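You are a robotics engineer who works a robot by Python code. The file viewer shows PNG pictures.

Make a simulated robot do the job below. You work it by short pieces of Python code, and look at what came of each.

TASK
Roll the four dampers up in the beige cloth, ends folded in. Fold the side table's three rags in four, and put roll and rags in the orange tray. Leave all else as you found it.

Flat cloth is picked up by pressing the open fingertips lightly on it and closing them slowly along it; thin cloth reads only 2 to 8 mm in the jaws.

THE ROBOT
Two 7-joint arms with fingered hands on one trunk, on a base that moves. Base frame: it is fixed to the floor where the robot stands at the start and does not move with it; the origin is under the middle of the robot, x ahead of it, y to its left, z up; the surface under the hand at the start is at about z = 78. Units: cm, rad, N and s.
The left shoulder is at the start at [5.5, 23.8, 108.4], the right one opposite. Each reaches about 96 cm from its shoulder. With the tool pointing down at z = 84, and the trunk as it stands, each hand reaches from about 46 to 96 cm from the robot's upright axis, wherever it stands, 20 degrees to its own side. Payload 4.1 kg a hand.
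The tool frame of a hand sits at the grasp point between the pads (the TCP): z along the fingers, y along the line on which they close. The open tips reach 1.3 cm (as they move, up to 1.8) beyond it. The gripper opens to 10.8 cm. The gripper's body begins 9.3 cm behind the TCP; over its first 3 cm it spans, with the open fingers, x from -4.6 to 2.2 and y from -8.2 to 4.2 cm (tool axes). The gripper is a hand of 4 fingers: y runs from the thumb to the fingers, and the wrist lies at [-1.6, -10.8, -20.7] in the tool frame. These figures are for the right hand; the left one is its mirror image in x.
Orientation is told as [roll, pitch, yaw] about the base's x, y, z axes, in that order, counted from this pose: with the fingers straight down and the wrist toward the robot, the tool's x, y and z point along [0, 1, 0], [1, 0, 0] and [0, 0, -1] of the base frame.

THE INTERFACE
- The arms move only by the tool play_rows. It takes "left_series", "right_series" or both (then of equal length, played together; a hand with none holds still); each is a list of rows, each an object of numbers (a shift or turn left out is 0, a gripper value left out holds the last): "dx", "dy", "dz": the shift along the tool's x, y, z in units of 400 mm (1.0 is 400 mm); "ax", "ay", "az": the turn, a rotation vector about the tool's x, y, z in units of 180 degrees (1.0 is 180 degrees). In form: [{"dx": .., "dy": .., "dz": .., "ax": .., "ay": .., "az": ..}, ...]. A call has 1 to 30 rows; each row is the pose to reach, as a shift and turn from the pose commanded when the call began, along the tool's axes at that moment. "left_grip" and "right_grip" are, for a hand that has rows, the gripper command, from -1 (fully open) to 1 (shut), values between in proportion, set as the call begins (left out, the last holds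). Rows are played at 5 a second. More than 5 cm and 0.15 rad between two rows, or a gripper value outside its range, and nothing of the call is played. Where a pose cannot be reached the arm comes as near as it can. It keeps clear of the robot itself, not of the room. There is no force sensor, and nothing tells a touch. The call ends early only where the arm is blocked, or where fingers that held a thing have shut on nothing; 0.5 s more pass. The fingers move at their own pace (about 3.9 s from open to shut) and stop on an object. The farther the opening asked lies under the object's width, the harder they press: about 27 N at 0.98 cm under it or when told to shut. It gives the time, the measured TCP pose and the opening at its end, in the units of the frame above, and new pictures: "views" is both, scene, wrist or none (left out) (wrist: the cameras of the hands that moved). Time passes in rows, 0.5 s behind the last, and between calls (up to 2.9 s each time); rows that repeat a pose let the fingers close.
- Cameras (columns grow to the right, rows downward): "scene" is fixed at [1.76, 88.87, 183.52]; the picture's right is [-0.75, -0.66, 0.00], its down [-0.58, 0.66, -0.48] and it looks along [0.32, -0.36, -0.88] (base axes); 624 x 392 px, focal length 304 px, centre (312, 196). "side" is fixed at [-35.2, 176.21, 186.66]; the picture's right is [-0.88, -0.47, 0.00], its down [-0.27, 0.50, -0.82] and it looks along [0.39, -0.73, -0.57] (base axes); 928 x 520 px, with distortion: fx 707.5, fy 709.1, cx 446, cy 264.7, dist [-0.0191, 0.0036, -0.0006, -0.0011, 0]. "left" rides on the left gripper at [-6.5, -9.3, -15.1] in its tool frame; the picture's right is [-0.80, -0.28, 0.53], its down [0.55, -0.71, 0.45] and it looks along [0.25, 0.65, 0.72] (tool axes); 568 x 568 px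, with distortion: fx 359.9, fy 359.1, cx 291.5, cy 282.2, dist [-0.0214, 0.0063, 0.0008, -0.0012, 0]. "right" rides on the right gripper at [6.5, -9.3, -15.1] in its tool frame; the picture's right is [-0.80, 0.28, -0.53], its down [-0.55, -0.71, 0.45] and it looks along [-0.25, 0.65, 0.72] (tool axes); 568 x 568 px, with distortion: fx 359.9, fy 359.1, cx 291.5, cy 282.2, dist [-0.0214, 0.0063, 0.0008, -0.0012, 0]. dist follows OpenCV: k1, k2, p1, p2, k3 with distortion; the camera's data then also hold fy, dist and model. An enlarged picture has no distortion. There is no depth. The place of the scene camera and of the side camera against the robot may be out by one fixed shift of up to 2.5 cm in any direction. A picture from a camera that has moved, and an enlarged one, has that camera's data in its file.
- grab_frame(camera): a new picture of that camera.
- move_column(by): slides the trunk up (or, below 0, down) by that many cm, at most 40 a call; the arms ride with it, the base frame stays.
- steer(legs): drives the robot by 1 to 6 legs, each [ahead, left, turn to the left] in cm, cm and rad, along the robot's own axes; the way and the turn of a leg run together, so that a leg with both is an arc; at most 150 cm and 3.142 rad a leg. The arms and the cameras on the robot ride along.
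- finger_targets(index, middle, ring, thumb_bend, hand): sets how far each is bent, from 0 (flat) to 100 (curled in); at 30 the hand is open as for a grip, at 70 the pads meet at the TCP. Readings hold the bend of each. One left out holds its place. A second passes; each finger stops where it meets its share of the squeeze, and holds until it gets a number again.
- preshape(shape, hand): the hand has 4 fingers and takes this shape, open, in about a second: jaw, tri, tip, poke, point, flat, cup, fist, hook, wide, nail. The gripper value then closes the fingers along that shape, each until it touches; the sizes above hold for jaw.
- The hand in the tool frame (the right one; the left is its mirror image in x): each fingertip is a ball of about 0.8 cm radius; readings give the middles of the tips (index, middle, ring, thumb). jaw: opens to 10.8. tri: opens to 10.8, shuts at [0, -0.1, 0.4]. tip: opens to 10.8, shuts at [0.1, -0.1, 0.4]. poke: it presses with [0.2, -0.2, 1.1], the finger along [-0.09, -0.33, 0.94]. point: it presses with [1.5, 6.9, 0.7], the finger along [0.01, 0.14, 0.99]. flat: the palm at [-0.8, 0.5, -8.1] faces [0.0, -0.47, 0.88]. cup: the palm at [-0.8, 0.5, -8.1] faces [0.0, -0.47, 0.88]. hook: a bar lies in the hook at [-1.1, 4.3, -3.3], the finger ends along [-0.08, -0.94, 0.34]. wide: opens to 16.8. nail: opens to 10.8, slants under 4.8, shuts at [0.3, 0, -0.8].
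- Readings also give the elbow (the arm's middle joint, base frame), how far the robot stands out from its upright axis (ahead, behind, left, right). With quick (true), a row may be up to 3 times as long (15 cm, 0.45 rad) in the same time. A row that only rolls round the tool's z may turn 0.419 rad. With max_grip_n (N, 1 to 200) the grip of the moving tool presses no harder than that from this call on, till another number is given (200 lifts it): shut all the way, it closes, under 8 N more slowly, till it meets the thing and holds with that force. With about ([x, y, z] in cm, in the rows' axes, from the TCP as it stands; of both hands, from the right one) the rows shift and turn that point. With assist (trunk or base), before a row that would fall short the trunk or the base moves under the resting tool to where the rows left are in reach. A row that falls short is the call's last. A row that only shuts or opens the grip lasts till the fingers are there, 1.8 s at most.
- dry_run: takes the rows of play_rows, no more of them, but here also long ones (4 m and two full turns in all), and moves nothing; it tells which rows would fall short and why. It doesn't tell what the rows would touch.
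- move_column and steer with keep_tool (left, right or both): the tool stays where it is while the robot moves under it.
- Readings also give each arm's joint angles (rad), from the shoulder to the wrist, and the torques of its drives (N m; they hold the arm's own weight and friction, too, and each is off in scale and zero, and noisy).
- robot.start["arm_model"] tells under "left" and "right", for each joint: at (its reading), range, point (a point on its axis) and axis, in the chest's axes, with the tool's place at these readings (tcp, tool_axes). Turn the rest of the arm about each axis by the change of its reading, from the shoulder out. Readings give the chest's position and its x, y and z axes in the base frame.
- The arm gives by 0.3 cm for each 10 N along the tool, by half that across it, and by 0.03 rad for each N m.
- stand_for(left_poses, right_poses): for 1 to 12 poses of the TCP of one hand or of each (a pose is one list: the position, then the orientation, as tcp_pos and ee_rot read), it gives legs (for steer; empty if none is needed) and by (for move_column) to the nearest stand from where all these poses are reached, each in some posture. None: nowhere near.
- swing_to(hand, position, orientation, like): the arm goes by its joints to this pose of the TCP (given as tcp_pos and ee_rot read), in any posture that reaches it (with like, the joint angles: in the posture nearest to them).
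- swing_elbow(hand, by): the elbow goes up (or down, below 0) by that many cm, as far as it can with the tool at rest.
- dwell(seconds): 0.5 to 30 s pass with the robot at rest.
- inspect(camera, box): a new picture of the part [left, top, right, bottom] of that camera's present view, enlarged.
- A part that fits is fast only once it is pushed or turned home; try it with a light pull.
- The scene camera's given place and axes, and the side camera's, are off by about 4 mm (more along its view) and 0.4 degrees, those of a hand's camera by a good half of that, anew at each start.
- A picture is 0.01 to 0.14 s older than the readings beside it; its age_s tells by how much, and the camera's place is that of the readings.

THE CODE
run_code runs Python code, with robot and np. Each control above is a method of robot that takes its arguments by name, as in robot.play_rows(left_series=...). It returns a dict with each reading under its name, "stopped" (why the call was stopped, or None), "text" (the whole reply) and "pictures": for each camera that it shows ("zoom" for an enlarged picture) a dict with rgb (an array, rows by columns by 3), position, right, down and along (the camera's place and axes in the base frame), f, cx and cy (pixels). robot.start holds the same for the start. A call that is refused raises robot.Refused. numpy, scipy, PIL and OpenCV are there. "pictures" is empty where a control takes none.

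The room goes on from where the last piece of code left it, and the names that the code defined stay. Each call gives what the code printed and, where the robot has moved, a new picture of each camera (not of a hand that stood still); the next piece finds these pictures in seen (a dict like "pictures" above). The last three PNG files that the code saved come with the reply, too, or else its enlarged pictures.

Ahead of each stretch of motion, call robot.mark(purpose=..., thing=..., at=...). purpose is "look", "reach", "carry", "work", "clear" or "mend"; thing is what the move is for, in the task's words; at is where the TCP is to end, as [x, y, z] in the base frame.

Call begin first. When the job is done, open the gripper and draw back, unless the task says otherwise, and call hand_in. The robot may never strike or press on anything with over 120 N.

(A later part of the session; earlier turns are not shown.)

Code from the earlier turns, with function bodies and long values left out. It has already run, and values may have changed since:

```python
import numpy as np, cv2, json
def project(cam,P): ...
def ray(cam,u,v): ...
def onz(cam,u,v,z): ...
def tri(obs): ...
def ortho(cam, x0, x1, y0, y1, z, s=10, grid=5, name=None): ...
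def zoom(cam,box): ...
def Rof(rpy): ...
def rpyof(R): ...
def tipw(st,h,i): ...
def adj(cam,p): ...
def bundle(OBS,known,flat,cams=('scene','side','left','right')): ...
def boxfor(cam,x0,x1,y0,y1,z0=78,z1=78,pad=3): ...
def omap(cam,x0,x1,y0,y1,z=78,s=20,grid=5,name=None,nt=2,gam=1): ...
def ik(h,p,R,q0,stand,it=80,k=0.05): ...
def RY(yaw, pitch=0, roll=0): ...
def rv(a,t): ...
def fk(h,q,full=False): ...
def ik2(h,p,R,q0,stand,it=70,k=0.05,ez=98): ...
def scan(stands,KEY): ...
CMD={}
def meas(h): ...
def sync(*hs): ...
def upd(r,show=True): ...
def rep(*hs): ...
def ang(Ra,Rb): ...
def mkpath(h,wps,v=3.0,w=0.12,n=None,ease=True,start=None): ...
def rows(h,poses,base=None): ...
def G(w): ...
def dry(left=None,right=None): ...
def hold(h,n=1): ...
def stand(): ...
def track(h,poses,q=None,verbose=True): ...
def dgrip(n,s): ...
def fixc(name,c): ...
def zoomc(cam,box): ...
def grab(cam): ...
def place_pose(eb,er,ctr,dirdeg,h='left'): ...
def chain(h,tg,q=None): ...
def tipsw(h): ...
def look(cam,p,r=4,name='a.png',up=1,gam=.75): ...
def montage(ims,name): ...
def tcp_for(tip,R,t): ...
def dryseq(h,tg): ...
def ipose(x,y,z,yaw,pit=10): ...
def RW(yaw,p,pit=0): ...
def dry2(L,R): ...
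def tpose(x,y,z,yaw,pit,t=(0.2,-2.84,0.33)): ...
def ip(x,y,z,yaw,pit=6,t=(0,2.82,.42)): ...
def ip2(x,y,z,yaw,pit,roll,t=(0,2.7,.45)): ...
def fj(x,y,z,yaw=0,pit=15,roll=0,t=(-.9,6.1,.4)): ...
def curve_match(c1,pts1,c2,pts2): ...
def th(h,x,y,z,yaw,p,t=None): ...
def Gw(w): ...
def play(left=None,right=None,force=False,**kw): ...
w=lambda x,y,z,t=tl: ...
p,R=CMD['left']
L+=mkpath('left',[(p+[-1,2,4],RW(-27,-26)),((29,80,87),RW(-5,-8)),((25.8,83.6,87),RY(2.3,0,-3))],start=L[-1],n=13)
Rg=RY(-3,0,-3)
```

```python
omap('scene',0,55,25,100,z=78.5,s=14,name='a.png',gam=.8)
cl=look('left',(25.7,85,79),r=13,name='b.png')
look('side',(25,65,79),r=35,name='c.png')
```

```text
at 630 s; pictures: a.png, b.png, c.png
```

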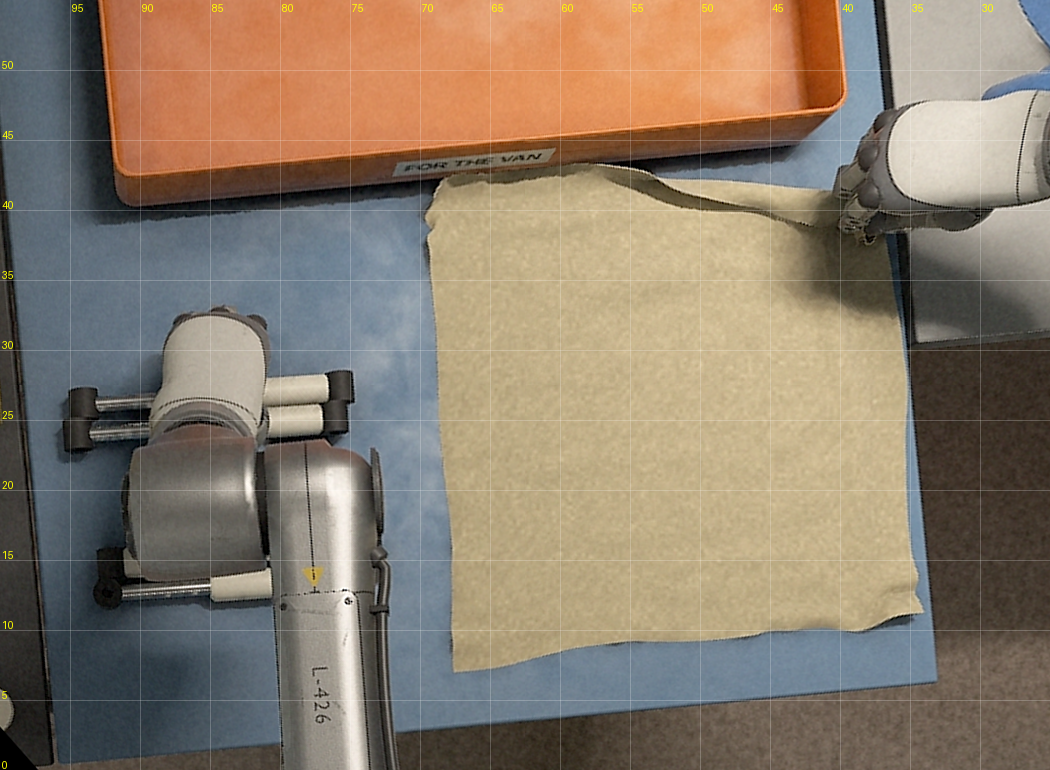

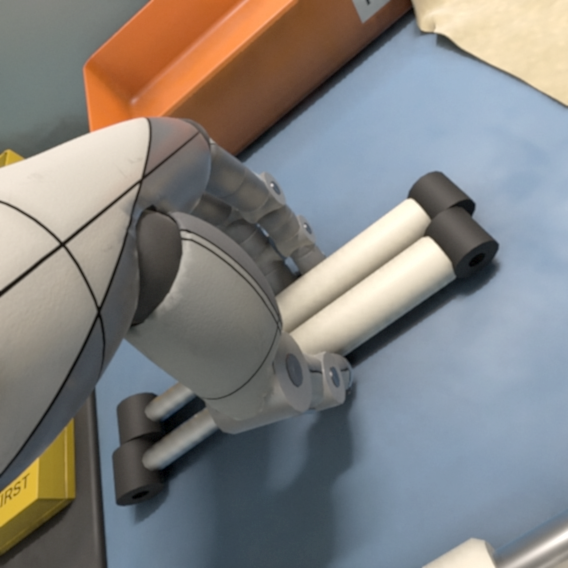

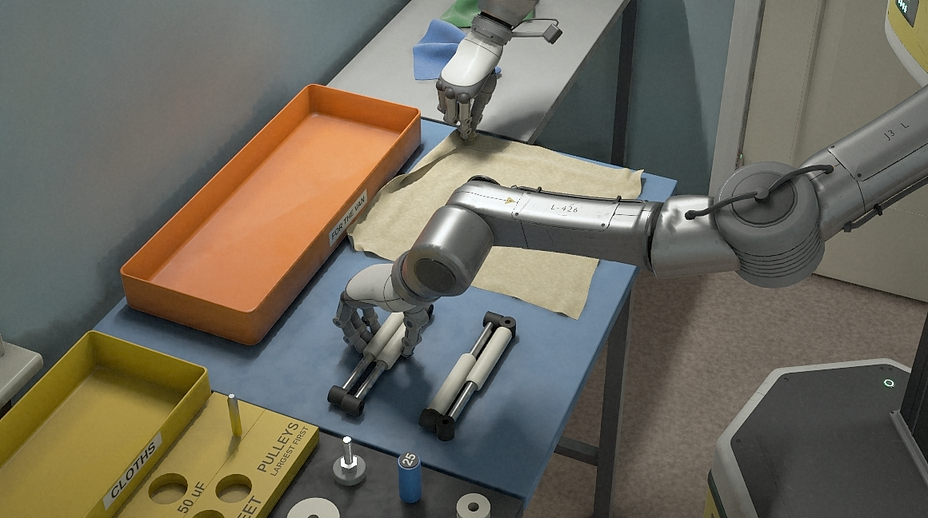

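```python
A=np.array
robot.mark(purpose='carry',thing='first two dampers',at=[24.2,50.3,79.5])
L=mkpath('left',[((25.7,83.3,81.5),RY(-3,0,-3)),((25.5,78,84.5),RY(3,0,-3)),((24.4,56,84),RY(38,0,-3)),((24.2,50.3,81.3),RY(43,0,-3))],v=2.2,w=.08)
print(len(L))
r=play(L,None)
rep('left')
omap('scene',0,55,25,80,z=80.5,s=16,name='a.png',gam=.8)
cl=look('left',(23,51.3,80.5),r=14,name='b.png')
look('side',(23,51,80),r=18,name='c.png')
```

```text
20
left [24.2  50.31 81.42] cmd [24.2 50.3 81.3] rpy [-2.98  0.11 43.09] w 3.35 elb [-14.3, 63.1, 98.8] 
   tips [[-0.94, 2.46, 0.39], [0.95, 2.37, 0.43], [2.72, 2.17, -0.03], [0.19, -2.81, 0.29]] 
   q [0.878, 0.106, -1.201, 1.487, 0.197, -1.555, 1.559] tq [20.58, -1.49, 6.08, 6.43, -2.4, 0.21, 0.04]
at 636 s; pictures: scene, left, side, a.png, b.png, c.png
```

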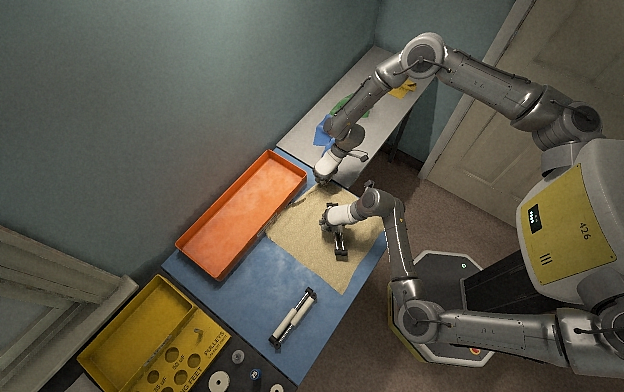

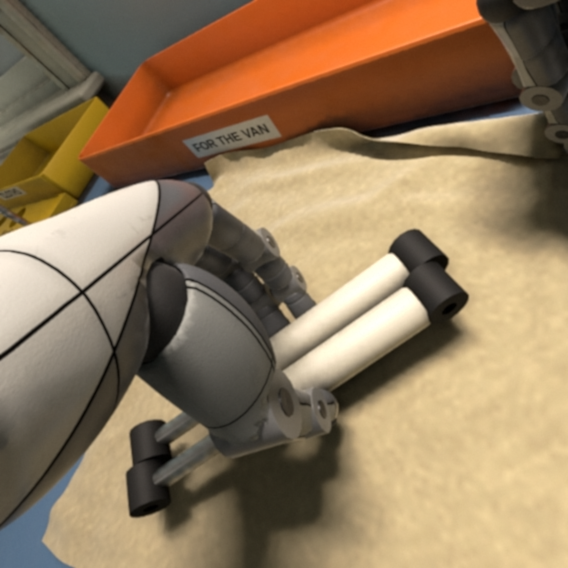

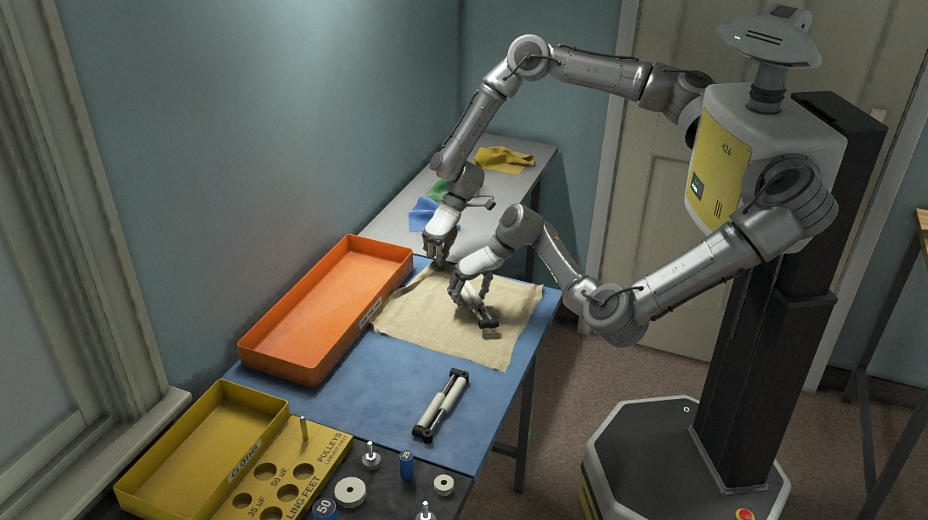

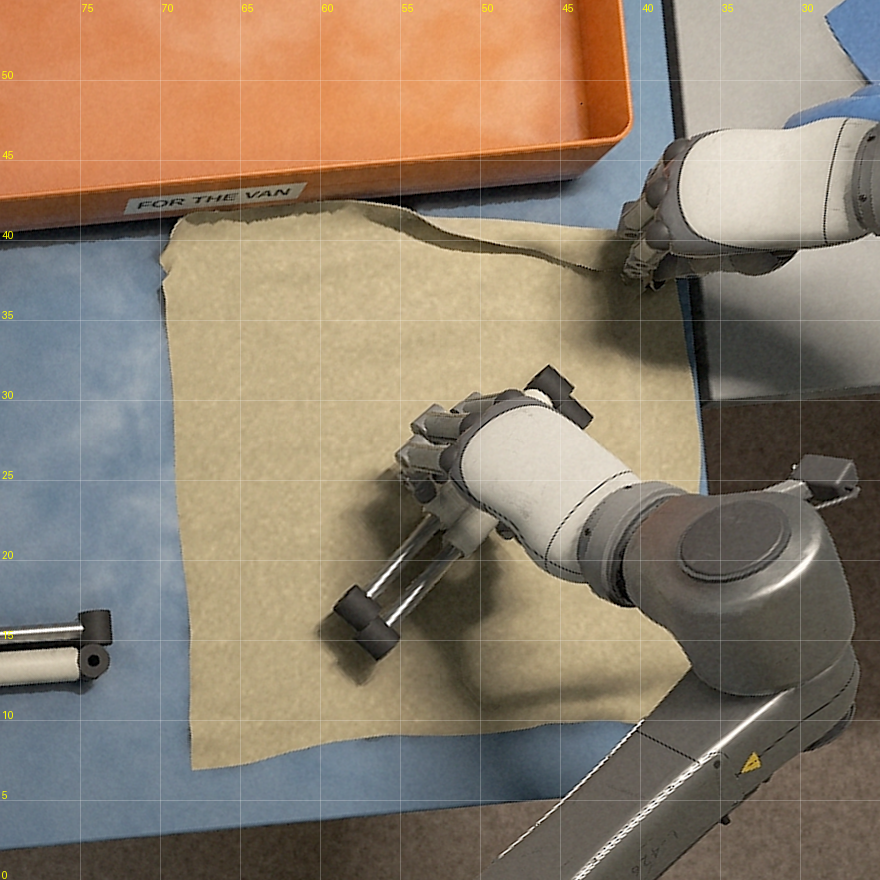

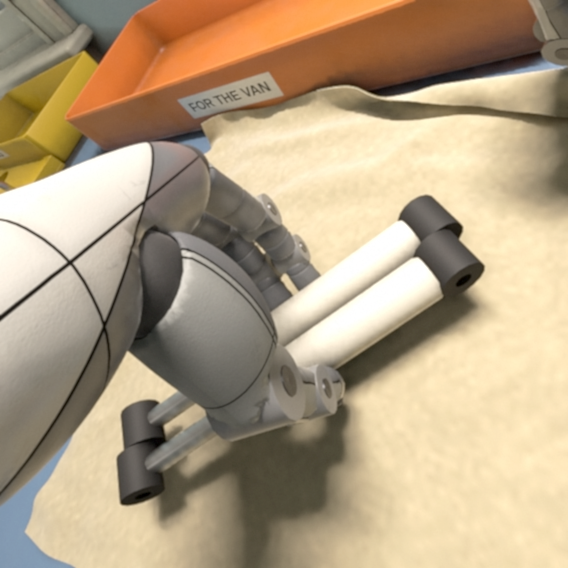

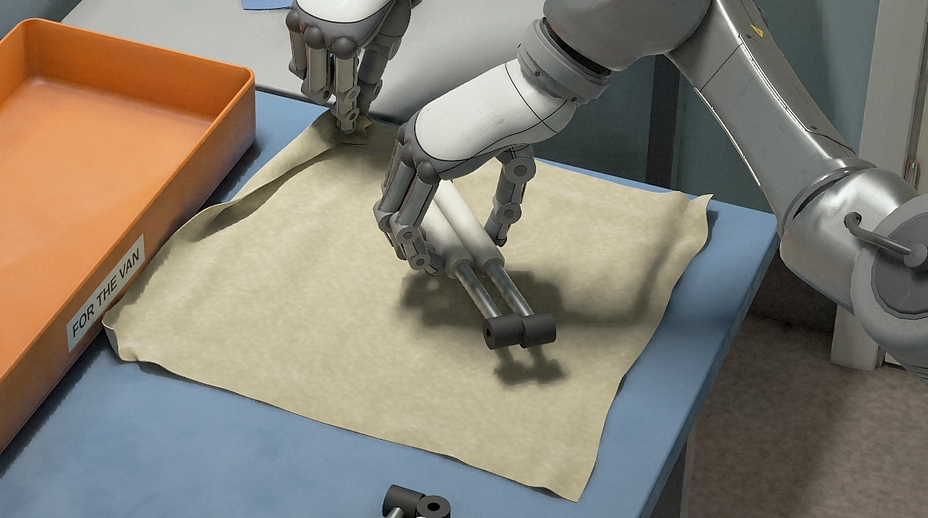

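```python
r=play(mkpath('left',[((24.2,50.3,79.5),RY(43,0,-3))],n=4),None)
robot.mark(purpose='clear',thing='first two dampers',at=[24.2,50.3,84])
r=play(hold('left',3),None,lw=5.8)
robot.mark(purpose='reach',thing='other two dampers',at=[14.3,82.5,79.4])
L=mkpath('left',[((24.2,50.4,82.5),RY(43,0,-3)),((22.5,56,85),RY(36,0,-3)),((15,78,85),RY(2,0,-3)),((14.3,82.5,82.6),RY(-3.5,0,-3))],v=3,w=.1)
r=play(L,None)
rep('left')
omap('scene',0,55,25,100,z=79,s=14,name='a.png',gam=.8)
cl=look('left',(14.3,83,79),r=14,name='b.png')
look('side',(20,68,80),r=22,name='c.png')
```

```text
left [14.31 82.46 82.63] cmd [14.3 82.5 82.6] rpy [-2.98 -0.17 -3.32] w 5.75 elb [-30.5, 83.4, 109.9] 
   tips [[-0.95, 3.79, 0.58], [0.94, 3.58, 0.5], [2.69, 3.71, 0.0], [0.36, -3.67, 0.28]] 
   q [0.906, 0.853, -1.112, 1.548, 1.126, -0.742, 0.225] tq [22.13, 8.31, 7.74, 3.1, -1.45, 1.0, -0.06]
at 647 s; pictures: scene, left, side, a.png, b.png, c.png
```

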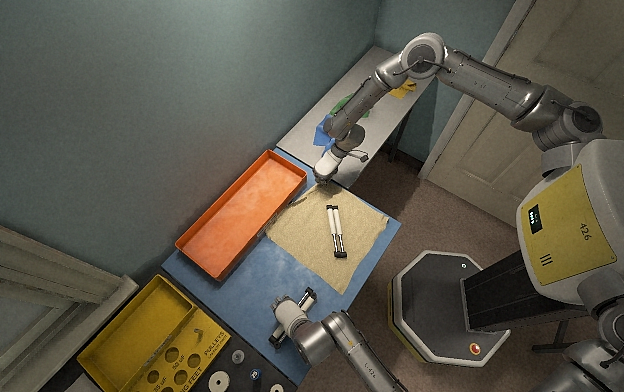

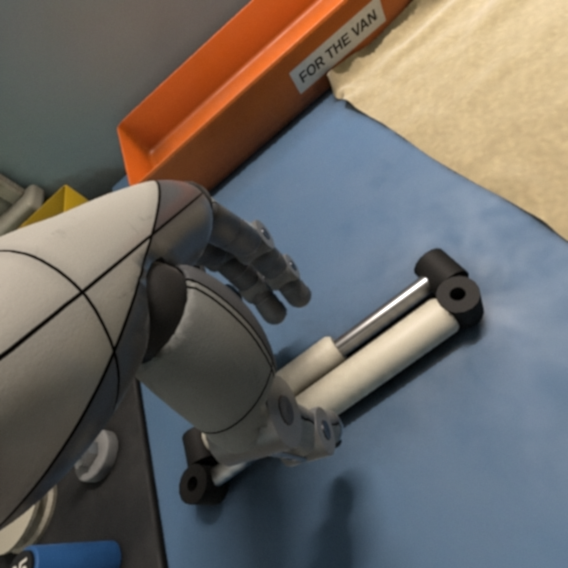

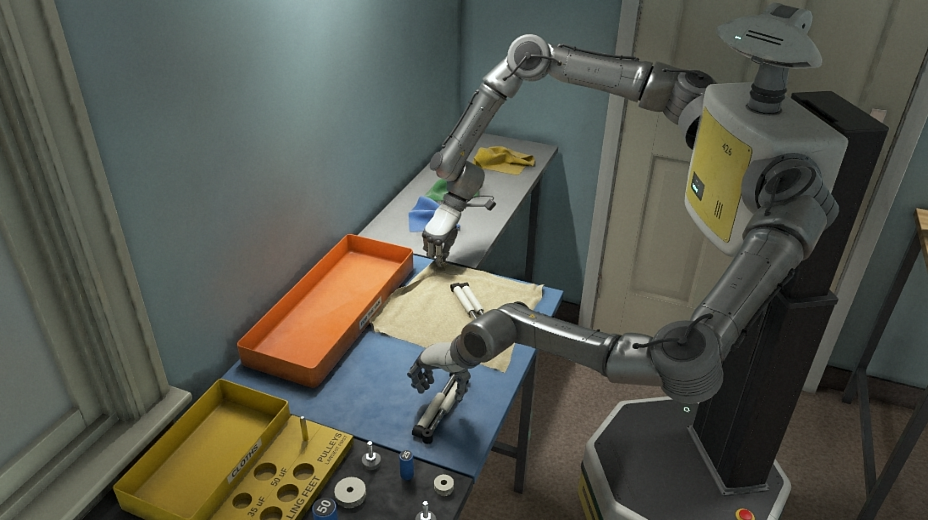

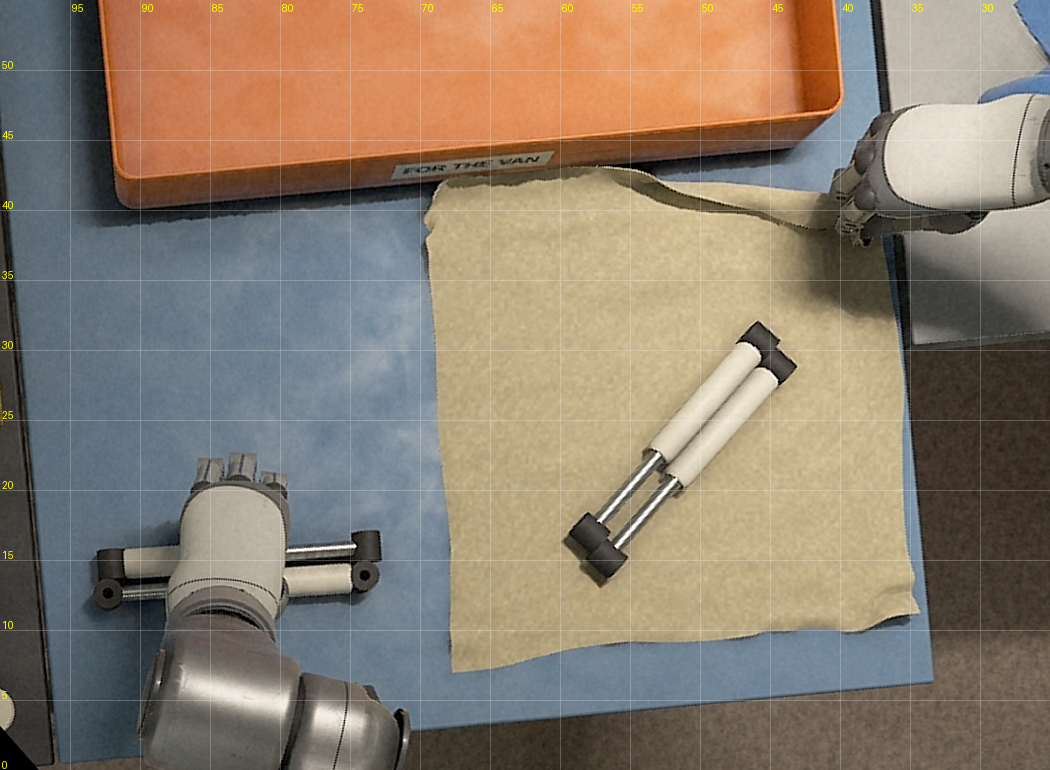

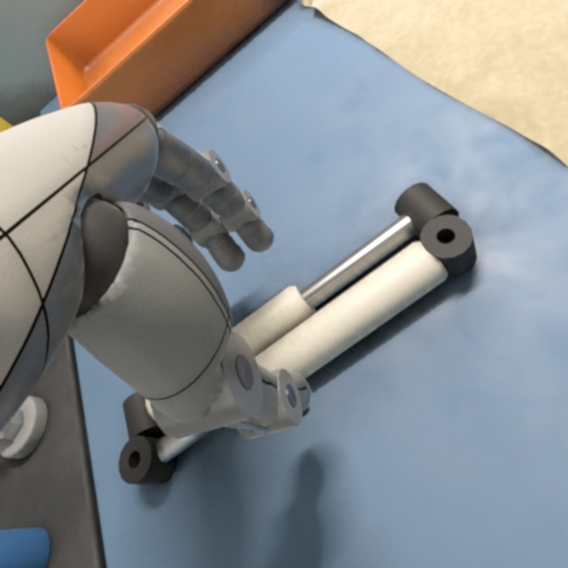

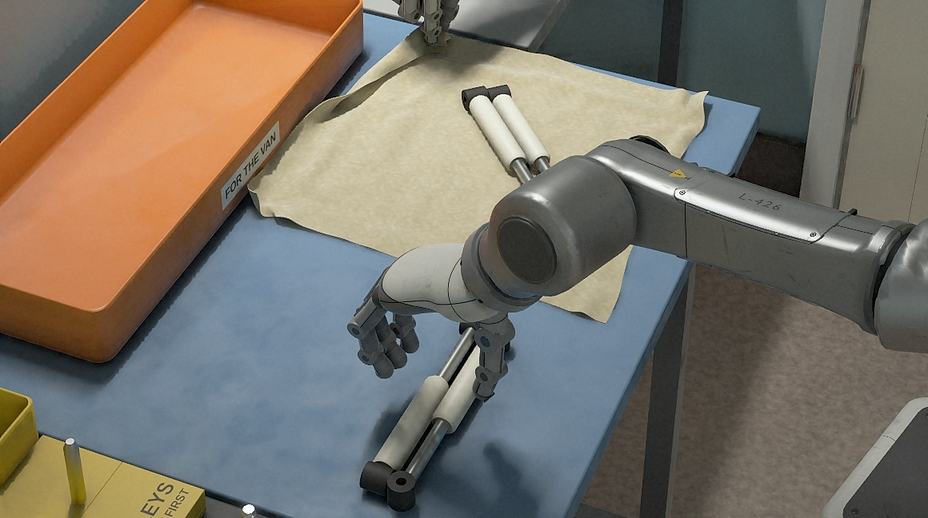

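```python
print(onz(cl,296,297,79), onz(cl,447,240,80), onz(cl,137,460,80))
robot.mark(purpose='reach',thing='other two dampers',at=[14.3,82.7,79.4])
r=play(mkpath('left',[((14.3,82.7,79.4),RY(-3,0,-3))],n=4),None)
r=play(hold('left',7),None,left_grip=1,max_grip_n=22)
rep('left')
omap('scene',5,30,70,100,z=79,s=28,name='a.png',gam=.8)
cl=look('left',(14.3,83,79),r=14,name='b.png')
```

```text
[15.74 81.48 79.  ] [13.47 74.15 80.  ] [12.36 92.07 80.  ]
left [14.29 82.65 79.49] cmd [14.3 82.7 79.4] rpy [-3.09 -0.11 -2.92] w 3.4 elb [-30.1, 82.6, 108.3] 
   tips [[-1.04, 2.42, 0.43], [1.0, 2.4, 0.39], [2.69, 2.17, 0.0], [0.24, -2.87, 0.29]] 
   q [0.876, 0.815, -1.121, 1.484, 1.11, -0.702, 0.199] tq [22.51, 8.25, 7.16, 2.61, -1.28, 0.98, -0.07]
at 656 s; pictures: scene, left, side, a.png, b.png
```

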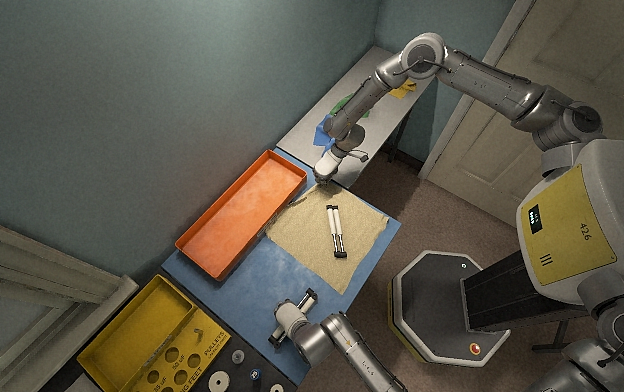

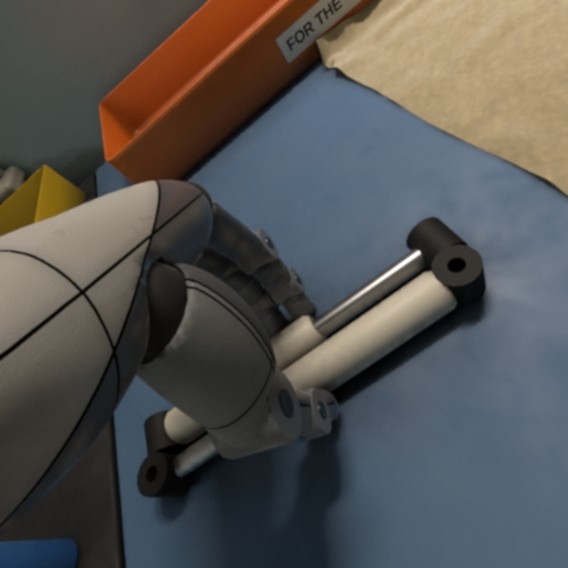

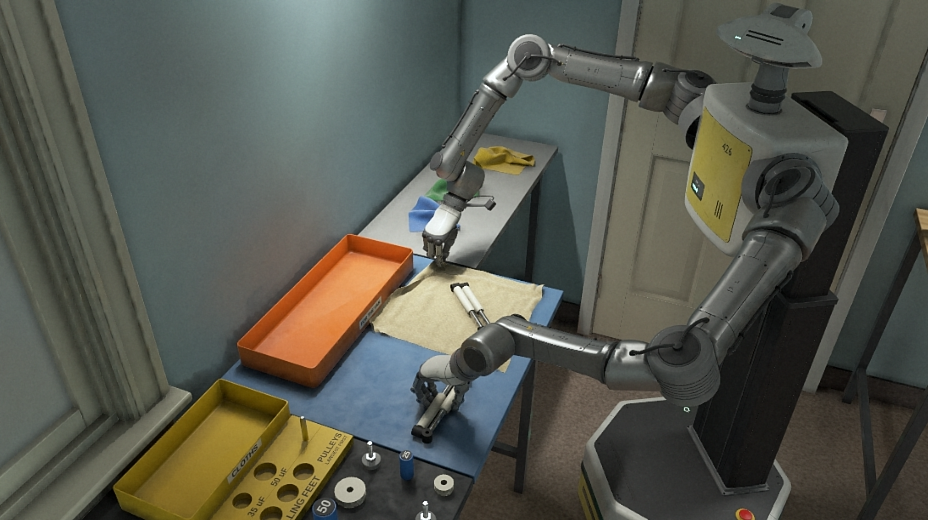

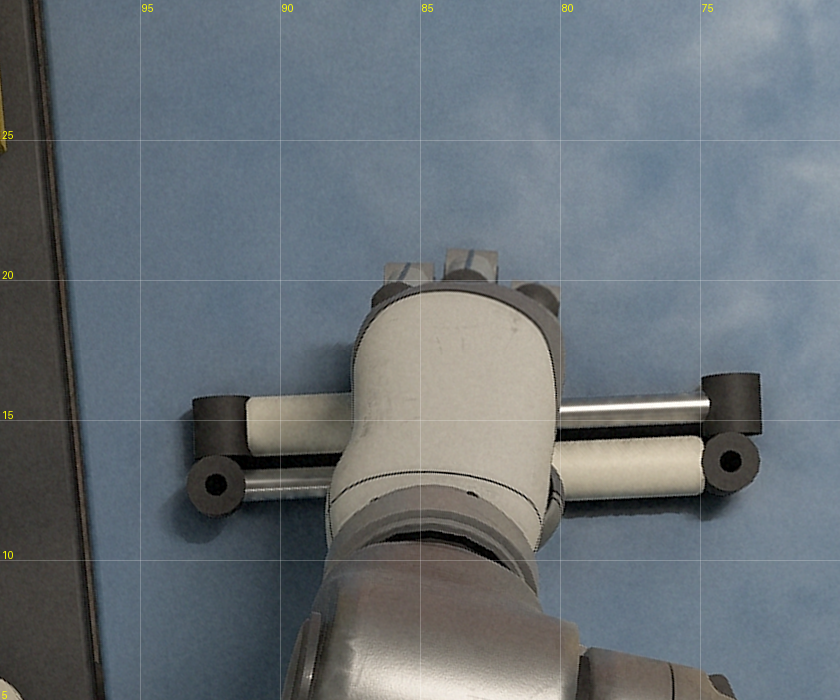

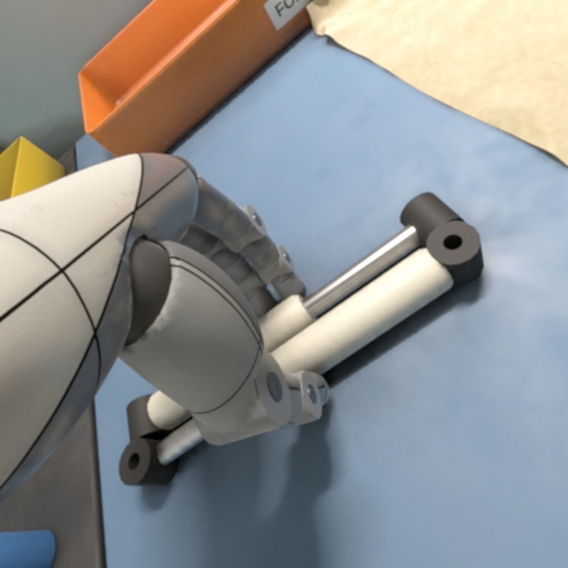

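```python
robot.mark(purpose='carry',thing='other two dampers',at=[23.45,51.4,81.7])
L=mkpath('left',[((14.3,82.5,81.8),RY(-3,0,-3)),((15.3,77,85.5),RY(3,0,-3)),((22.3,56,85.5),RY(38,0,-3)),((23.45,51.4,82.8),RY(42.6,0,-3))],v=2.2,w=.08)
r=play(L,None)
rep('left')
omap('scene',8,40,36,68,z=81,s=28,name='a.png',gam=.8)
cl=look('left',(23,51.3,81),r=14,name='b.png')
cs=look('side',(21,53,81),r=9,name='c.png')
```

```text
left [23.39 51.45 82.95] cmd [23.45 51.4  82.8 ] rpy [-2.92 -0.23 42.69] w 0.0 elb [-14.8, 64.6, 99.3] 
   tips [[-0.85, 0.64, 0.53], [0.87, 0.24, 0.38], [2.89, 0.37, -0.05], [-0.2, -0.39, 0.18]] 
   q [0.885, 0.148, -1.192, 1.559, 0.216, -1.588, 1.552] tq [19.57, -0.88, 5.89, 6.11, -2.1, 0.1, 0.05]
at 662 s; pictures: scene, left, side, a.png, b.png, c.png
```

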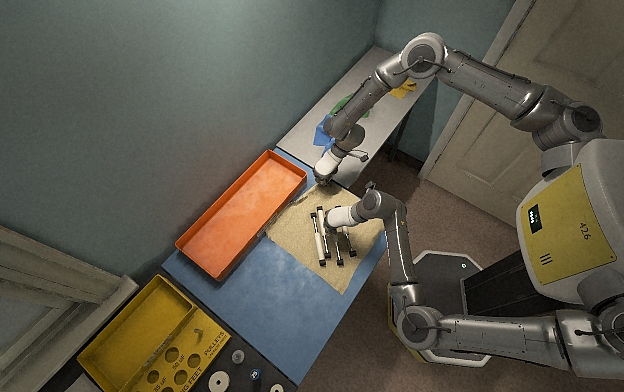

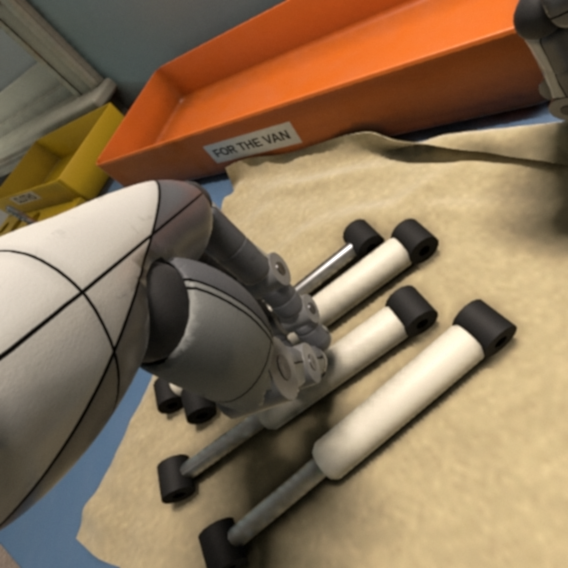

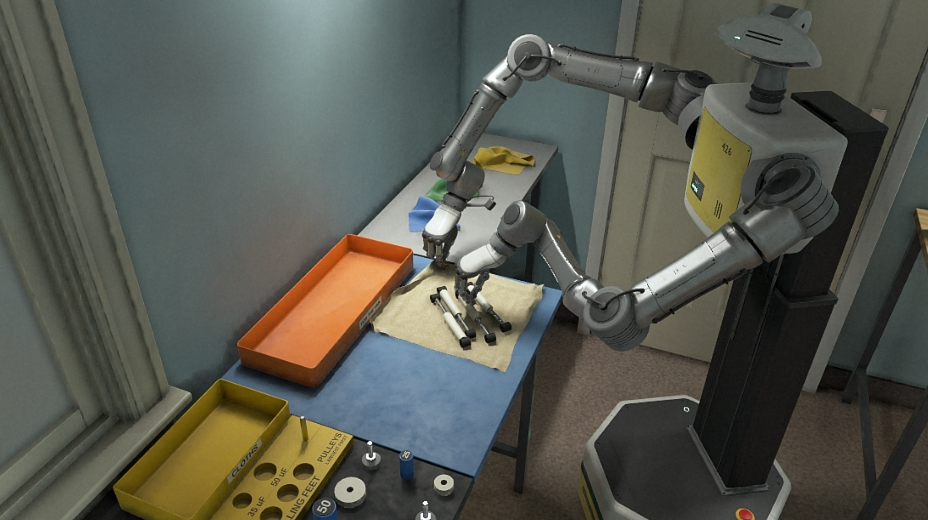

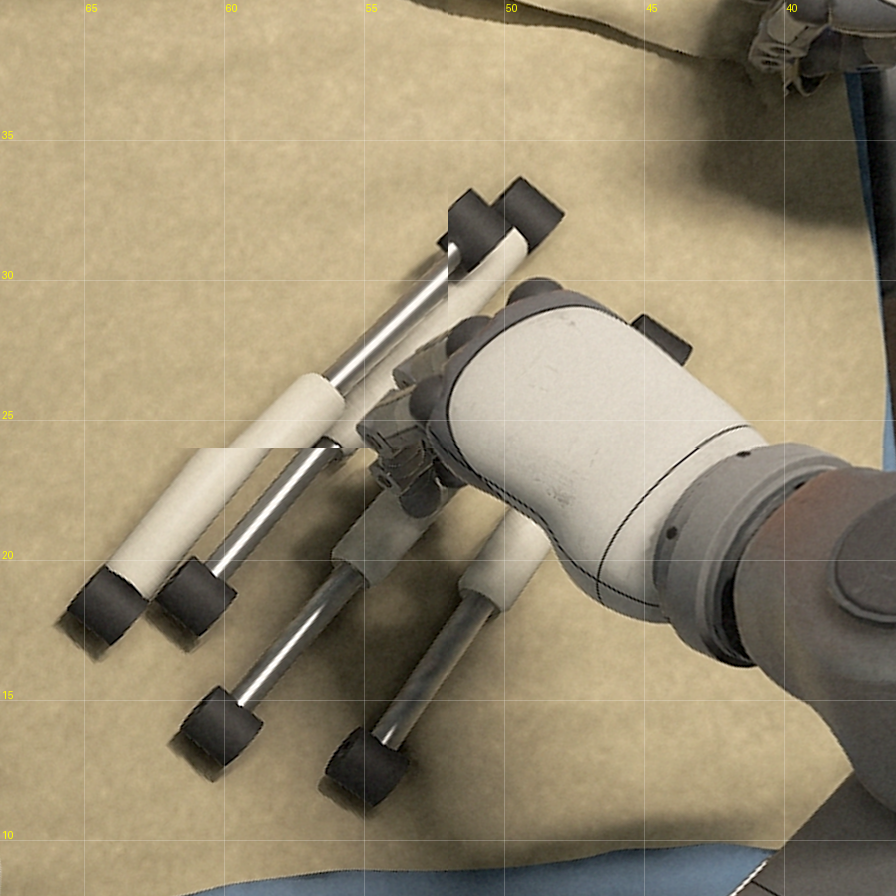

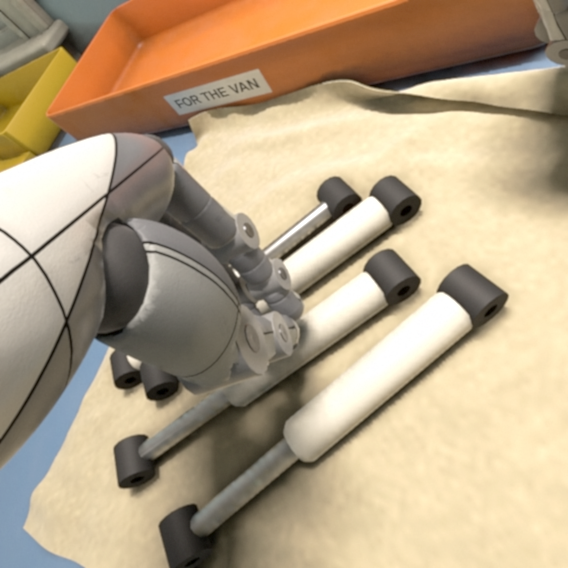

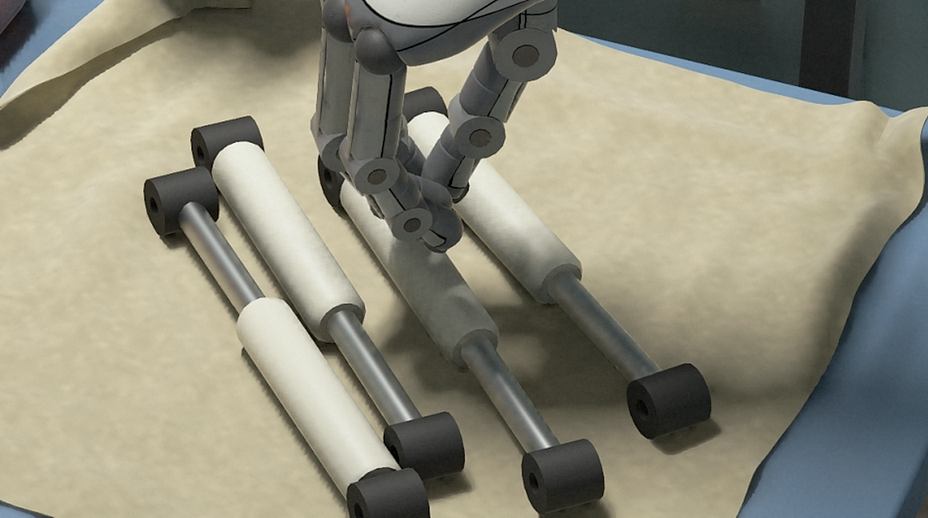

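```python
omap('scene',4,44,32,72,z=79,s=24,name='a.png',gam=.8)
cl=look('left',(23,52,79),r=17,name='b.png')
cs=look('side',(22,53,79),r=11,name='c.png')
```

```text
at 662 s; pictures: a.png, b.png, c.png
```

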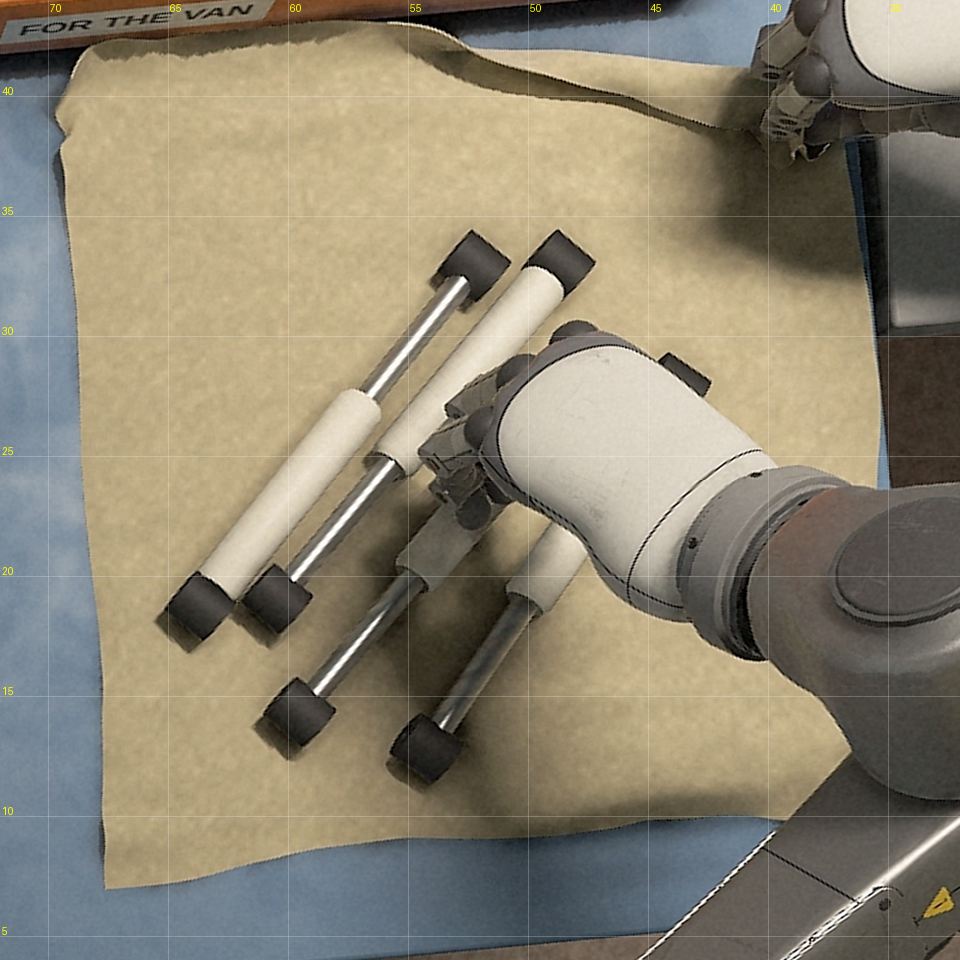

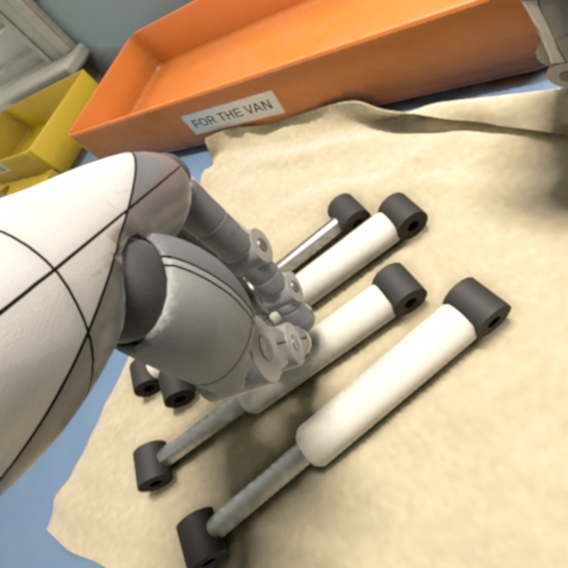

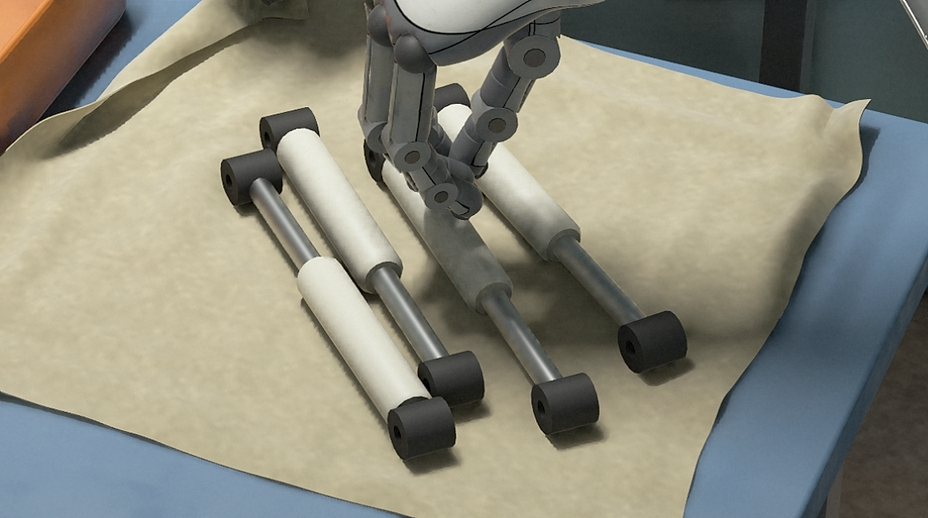

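```python
C0=A([26.5,51.9]);U=A([.643,.766]);AX=A([-.766,.643])
def ua(p): d=A(p[:2])-C0; return np.round([d@U,d@AX],2)
def W(u,a,z): return np.r_[C0+u*U+a*AX,z]
D={'A':[((348,211),(252,178)),((143,378),(422,426))],'B':[((404,215),(289,131)),((176,388),(451,378))],'C':[((400,288),(385,155)),((153,466),(565,404))],'D':[((478,305),(447,103)),((204,538),(652,341))]}
for k,v in D.items():
    for (a,b) in v:
        p,res=tri([(cl,*a),(cs,*b)]); q=onz(cl,*a,79.05)
        print(k,p,res,'onz',q,ua(q))
for p in [(32.8,52.3),(18.8,63.7),(32.9,48.7),(19.1,60.4),(14.3,59.6),(12.8,54.2)]: print(p,ua(p))
```

```text
A [32.98 52.22 79.  ] [0.19 0.19] onz [33.17 52.25 79.05] [ 4.56 -4.89]
A [18.59 63.72 79.17] [0.06 0.06] onz [18.53 63.83 79.05] [ 4.01 13.78]
B [33.   48.51 78.98] [0. 0.] onz [32.95 48.49 79.05] [ 1.53 -7.13]
B [18.93 60.37 79.06] [0.08 0.08] onz [18.85 60.33 79.05] [ 1.54 11.28]
C [28.48 47.75 78.68] [0.12 0.12] onz [28.2  47.59 79.05] [-2.21 -4.08]
C [14.27 59.52 78.95] [0. 0.] onz [14.3  59.42 79.05] [-2.08 14.18]
D [27.67 43.68 79.33] [0.09 0.09] onz [27.88 43.74 79.05] [-5.37 -6.3 ]
D [12.86 54.13 78.9 ] [0.03 0.03] onz [12.95 54.04 79.05] [-7.08 11.76]
(32.8, 52.3) [ 4.36 -4.57]
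(18.8, 63.7) [ 4.09 13.49]
(32.9, 48.7) [ 1.66 -6.96]
(19.1, 60.4) [ 1.75 11.13]
(14.3, 59.6) [-1.95 14.3 ]
(12.8, 54.2) [-7.05 11.97]
at 662 s; pictures: none, as the robot has not moved
```

```python
robot.mark(purpose='mend',thing='line up the dampers',at=list(W(1.0,13.85,79.55)))
Rp=RY(55.5,0,2)
L=mkpath('left',[(W(0.3,13,83),RY(52,0,1)),(W(1.0,17.0,82),Rp),(W(1.0,17.2,79.6),Rp)],v=1.8,w=.08)
print(len(L))
r=play(L,None,lw=4.3)
rep('left'); print([ (ua(t),t[2]) for t in tipsw('left')])
```

```text
12
left [14.   63.71 79.64] cmd [13.97 63.73 79.6 ] rpy [ 1.89 -0.17 55.29] w 4.1 elb [-23.1, 71.1, 97.3] 
   tips [[-0.89, 2.95, 0.52], [0.83, 2.97, 0.48], [2.77, 3.01, 0.01], [0.31, -2.98, 0.26]] 
   q [0.74, 0.384, -1.155, 1.733, 0.173, -1.7, 1.614] tq [18.71, 1.1, 5.78, 6.76, -2.23, -0.03, 0.07]
[(array([ 4.03, 16.57]), np.float64(79.09977090226089)), (array([-1.99, 17.21]), np.float64(79.38143083725458))]
at 665 s; pictures: scene, left, side
```

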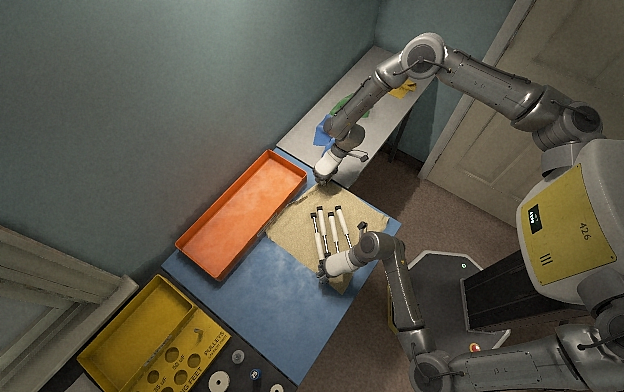

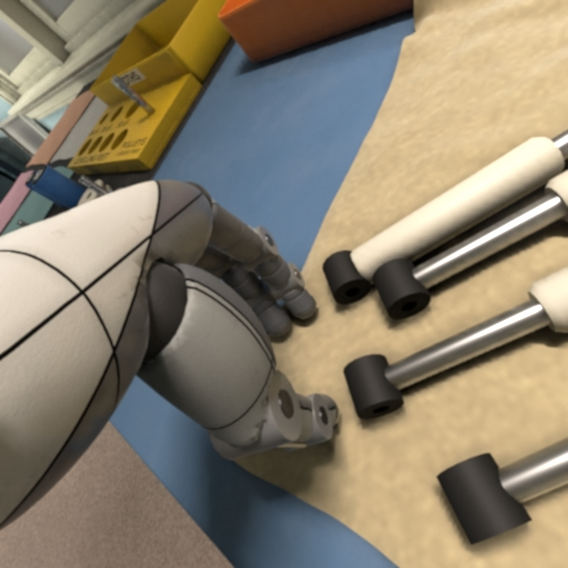

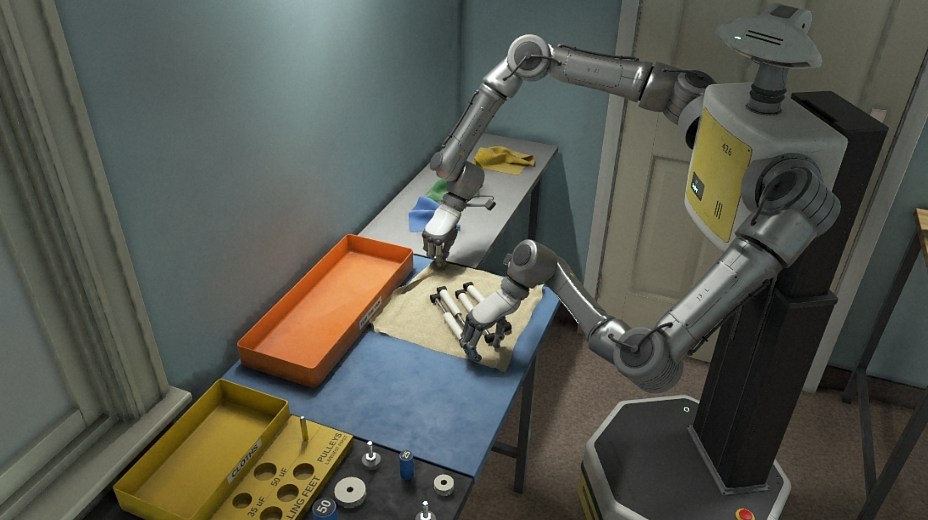

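```python
r=play(mkpath('left',[(W(1.05,13.9,79.5),Rp)],n=7),None)
rep('left'); print([ (ua(t),t[2]) for t in tipsw('left')])
omap('scene',4,44,32,72,z=79,s=24,name='a.png',gam=.8)
cl=look('left',(23,52,79),r=17,name='b.png')
```

```text
left [16.55 61.55 79.59] cmd [16.53 61.64 79.5 ] rpy [ 1.89 -0.17 55.29] w 4.1 elb [-20.5, 69.0, 97.3] 
   tips [[-0.89, 2.95, 0.52], [0.83, 2.97, 0.48], [2.77, 3.01, 0.01], [0.31, -2.98, 0.26]] 
   q [0.773, 0.305, -1.162, 1.648, 0.171, -1.698, 1.618] tq [19.53, 1.11, 5.33, 7.16, -2.1, 0.07, -0.01]
[(array([ 4.01, 13.23]), np.float64(79.04977090226089)), (array([-2.  , 13.87]), np.float64(79.33143083725459))]
at 667 s; pictures: scene, left, side, a.png, b.png
```

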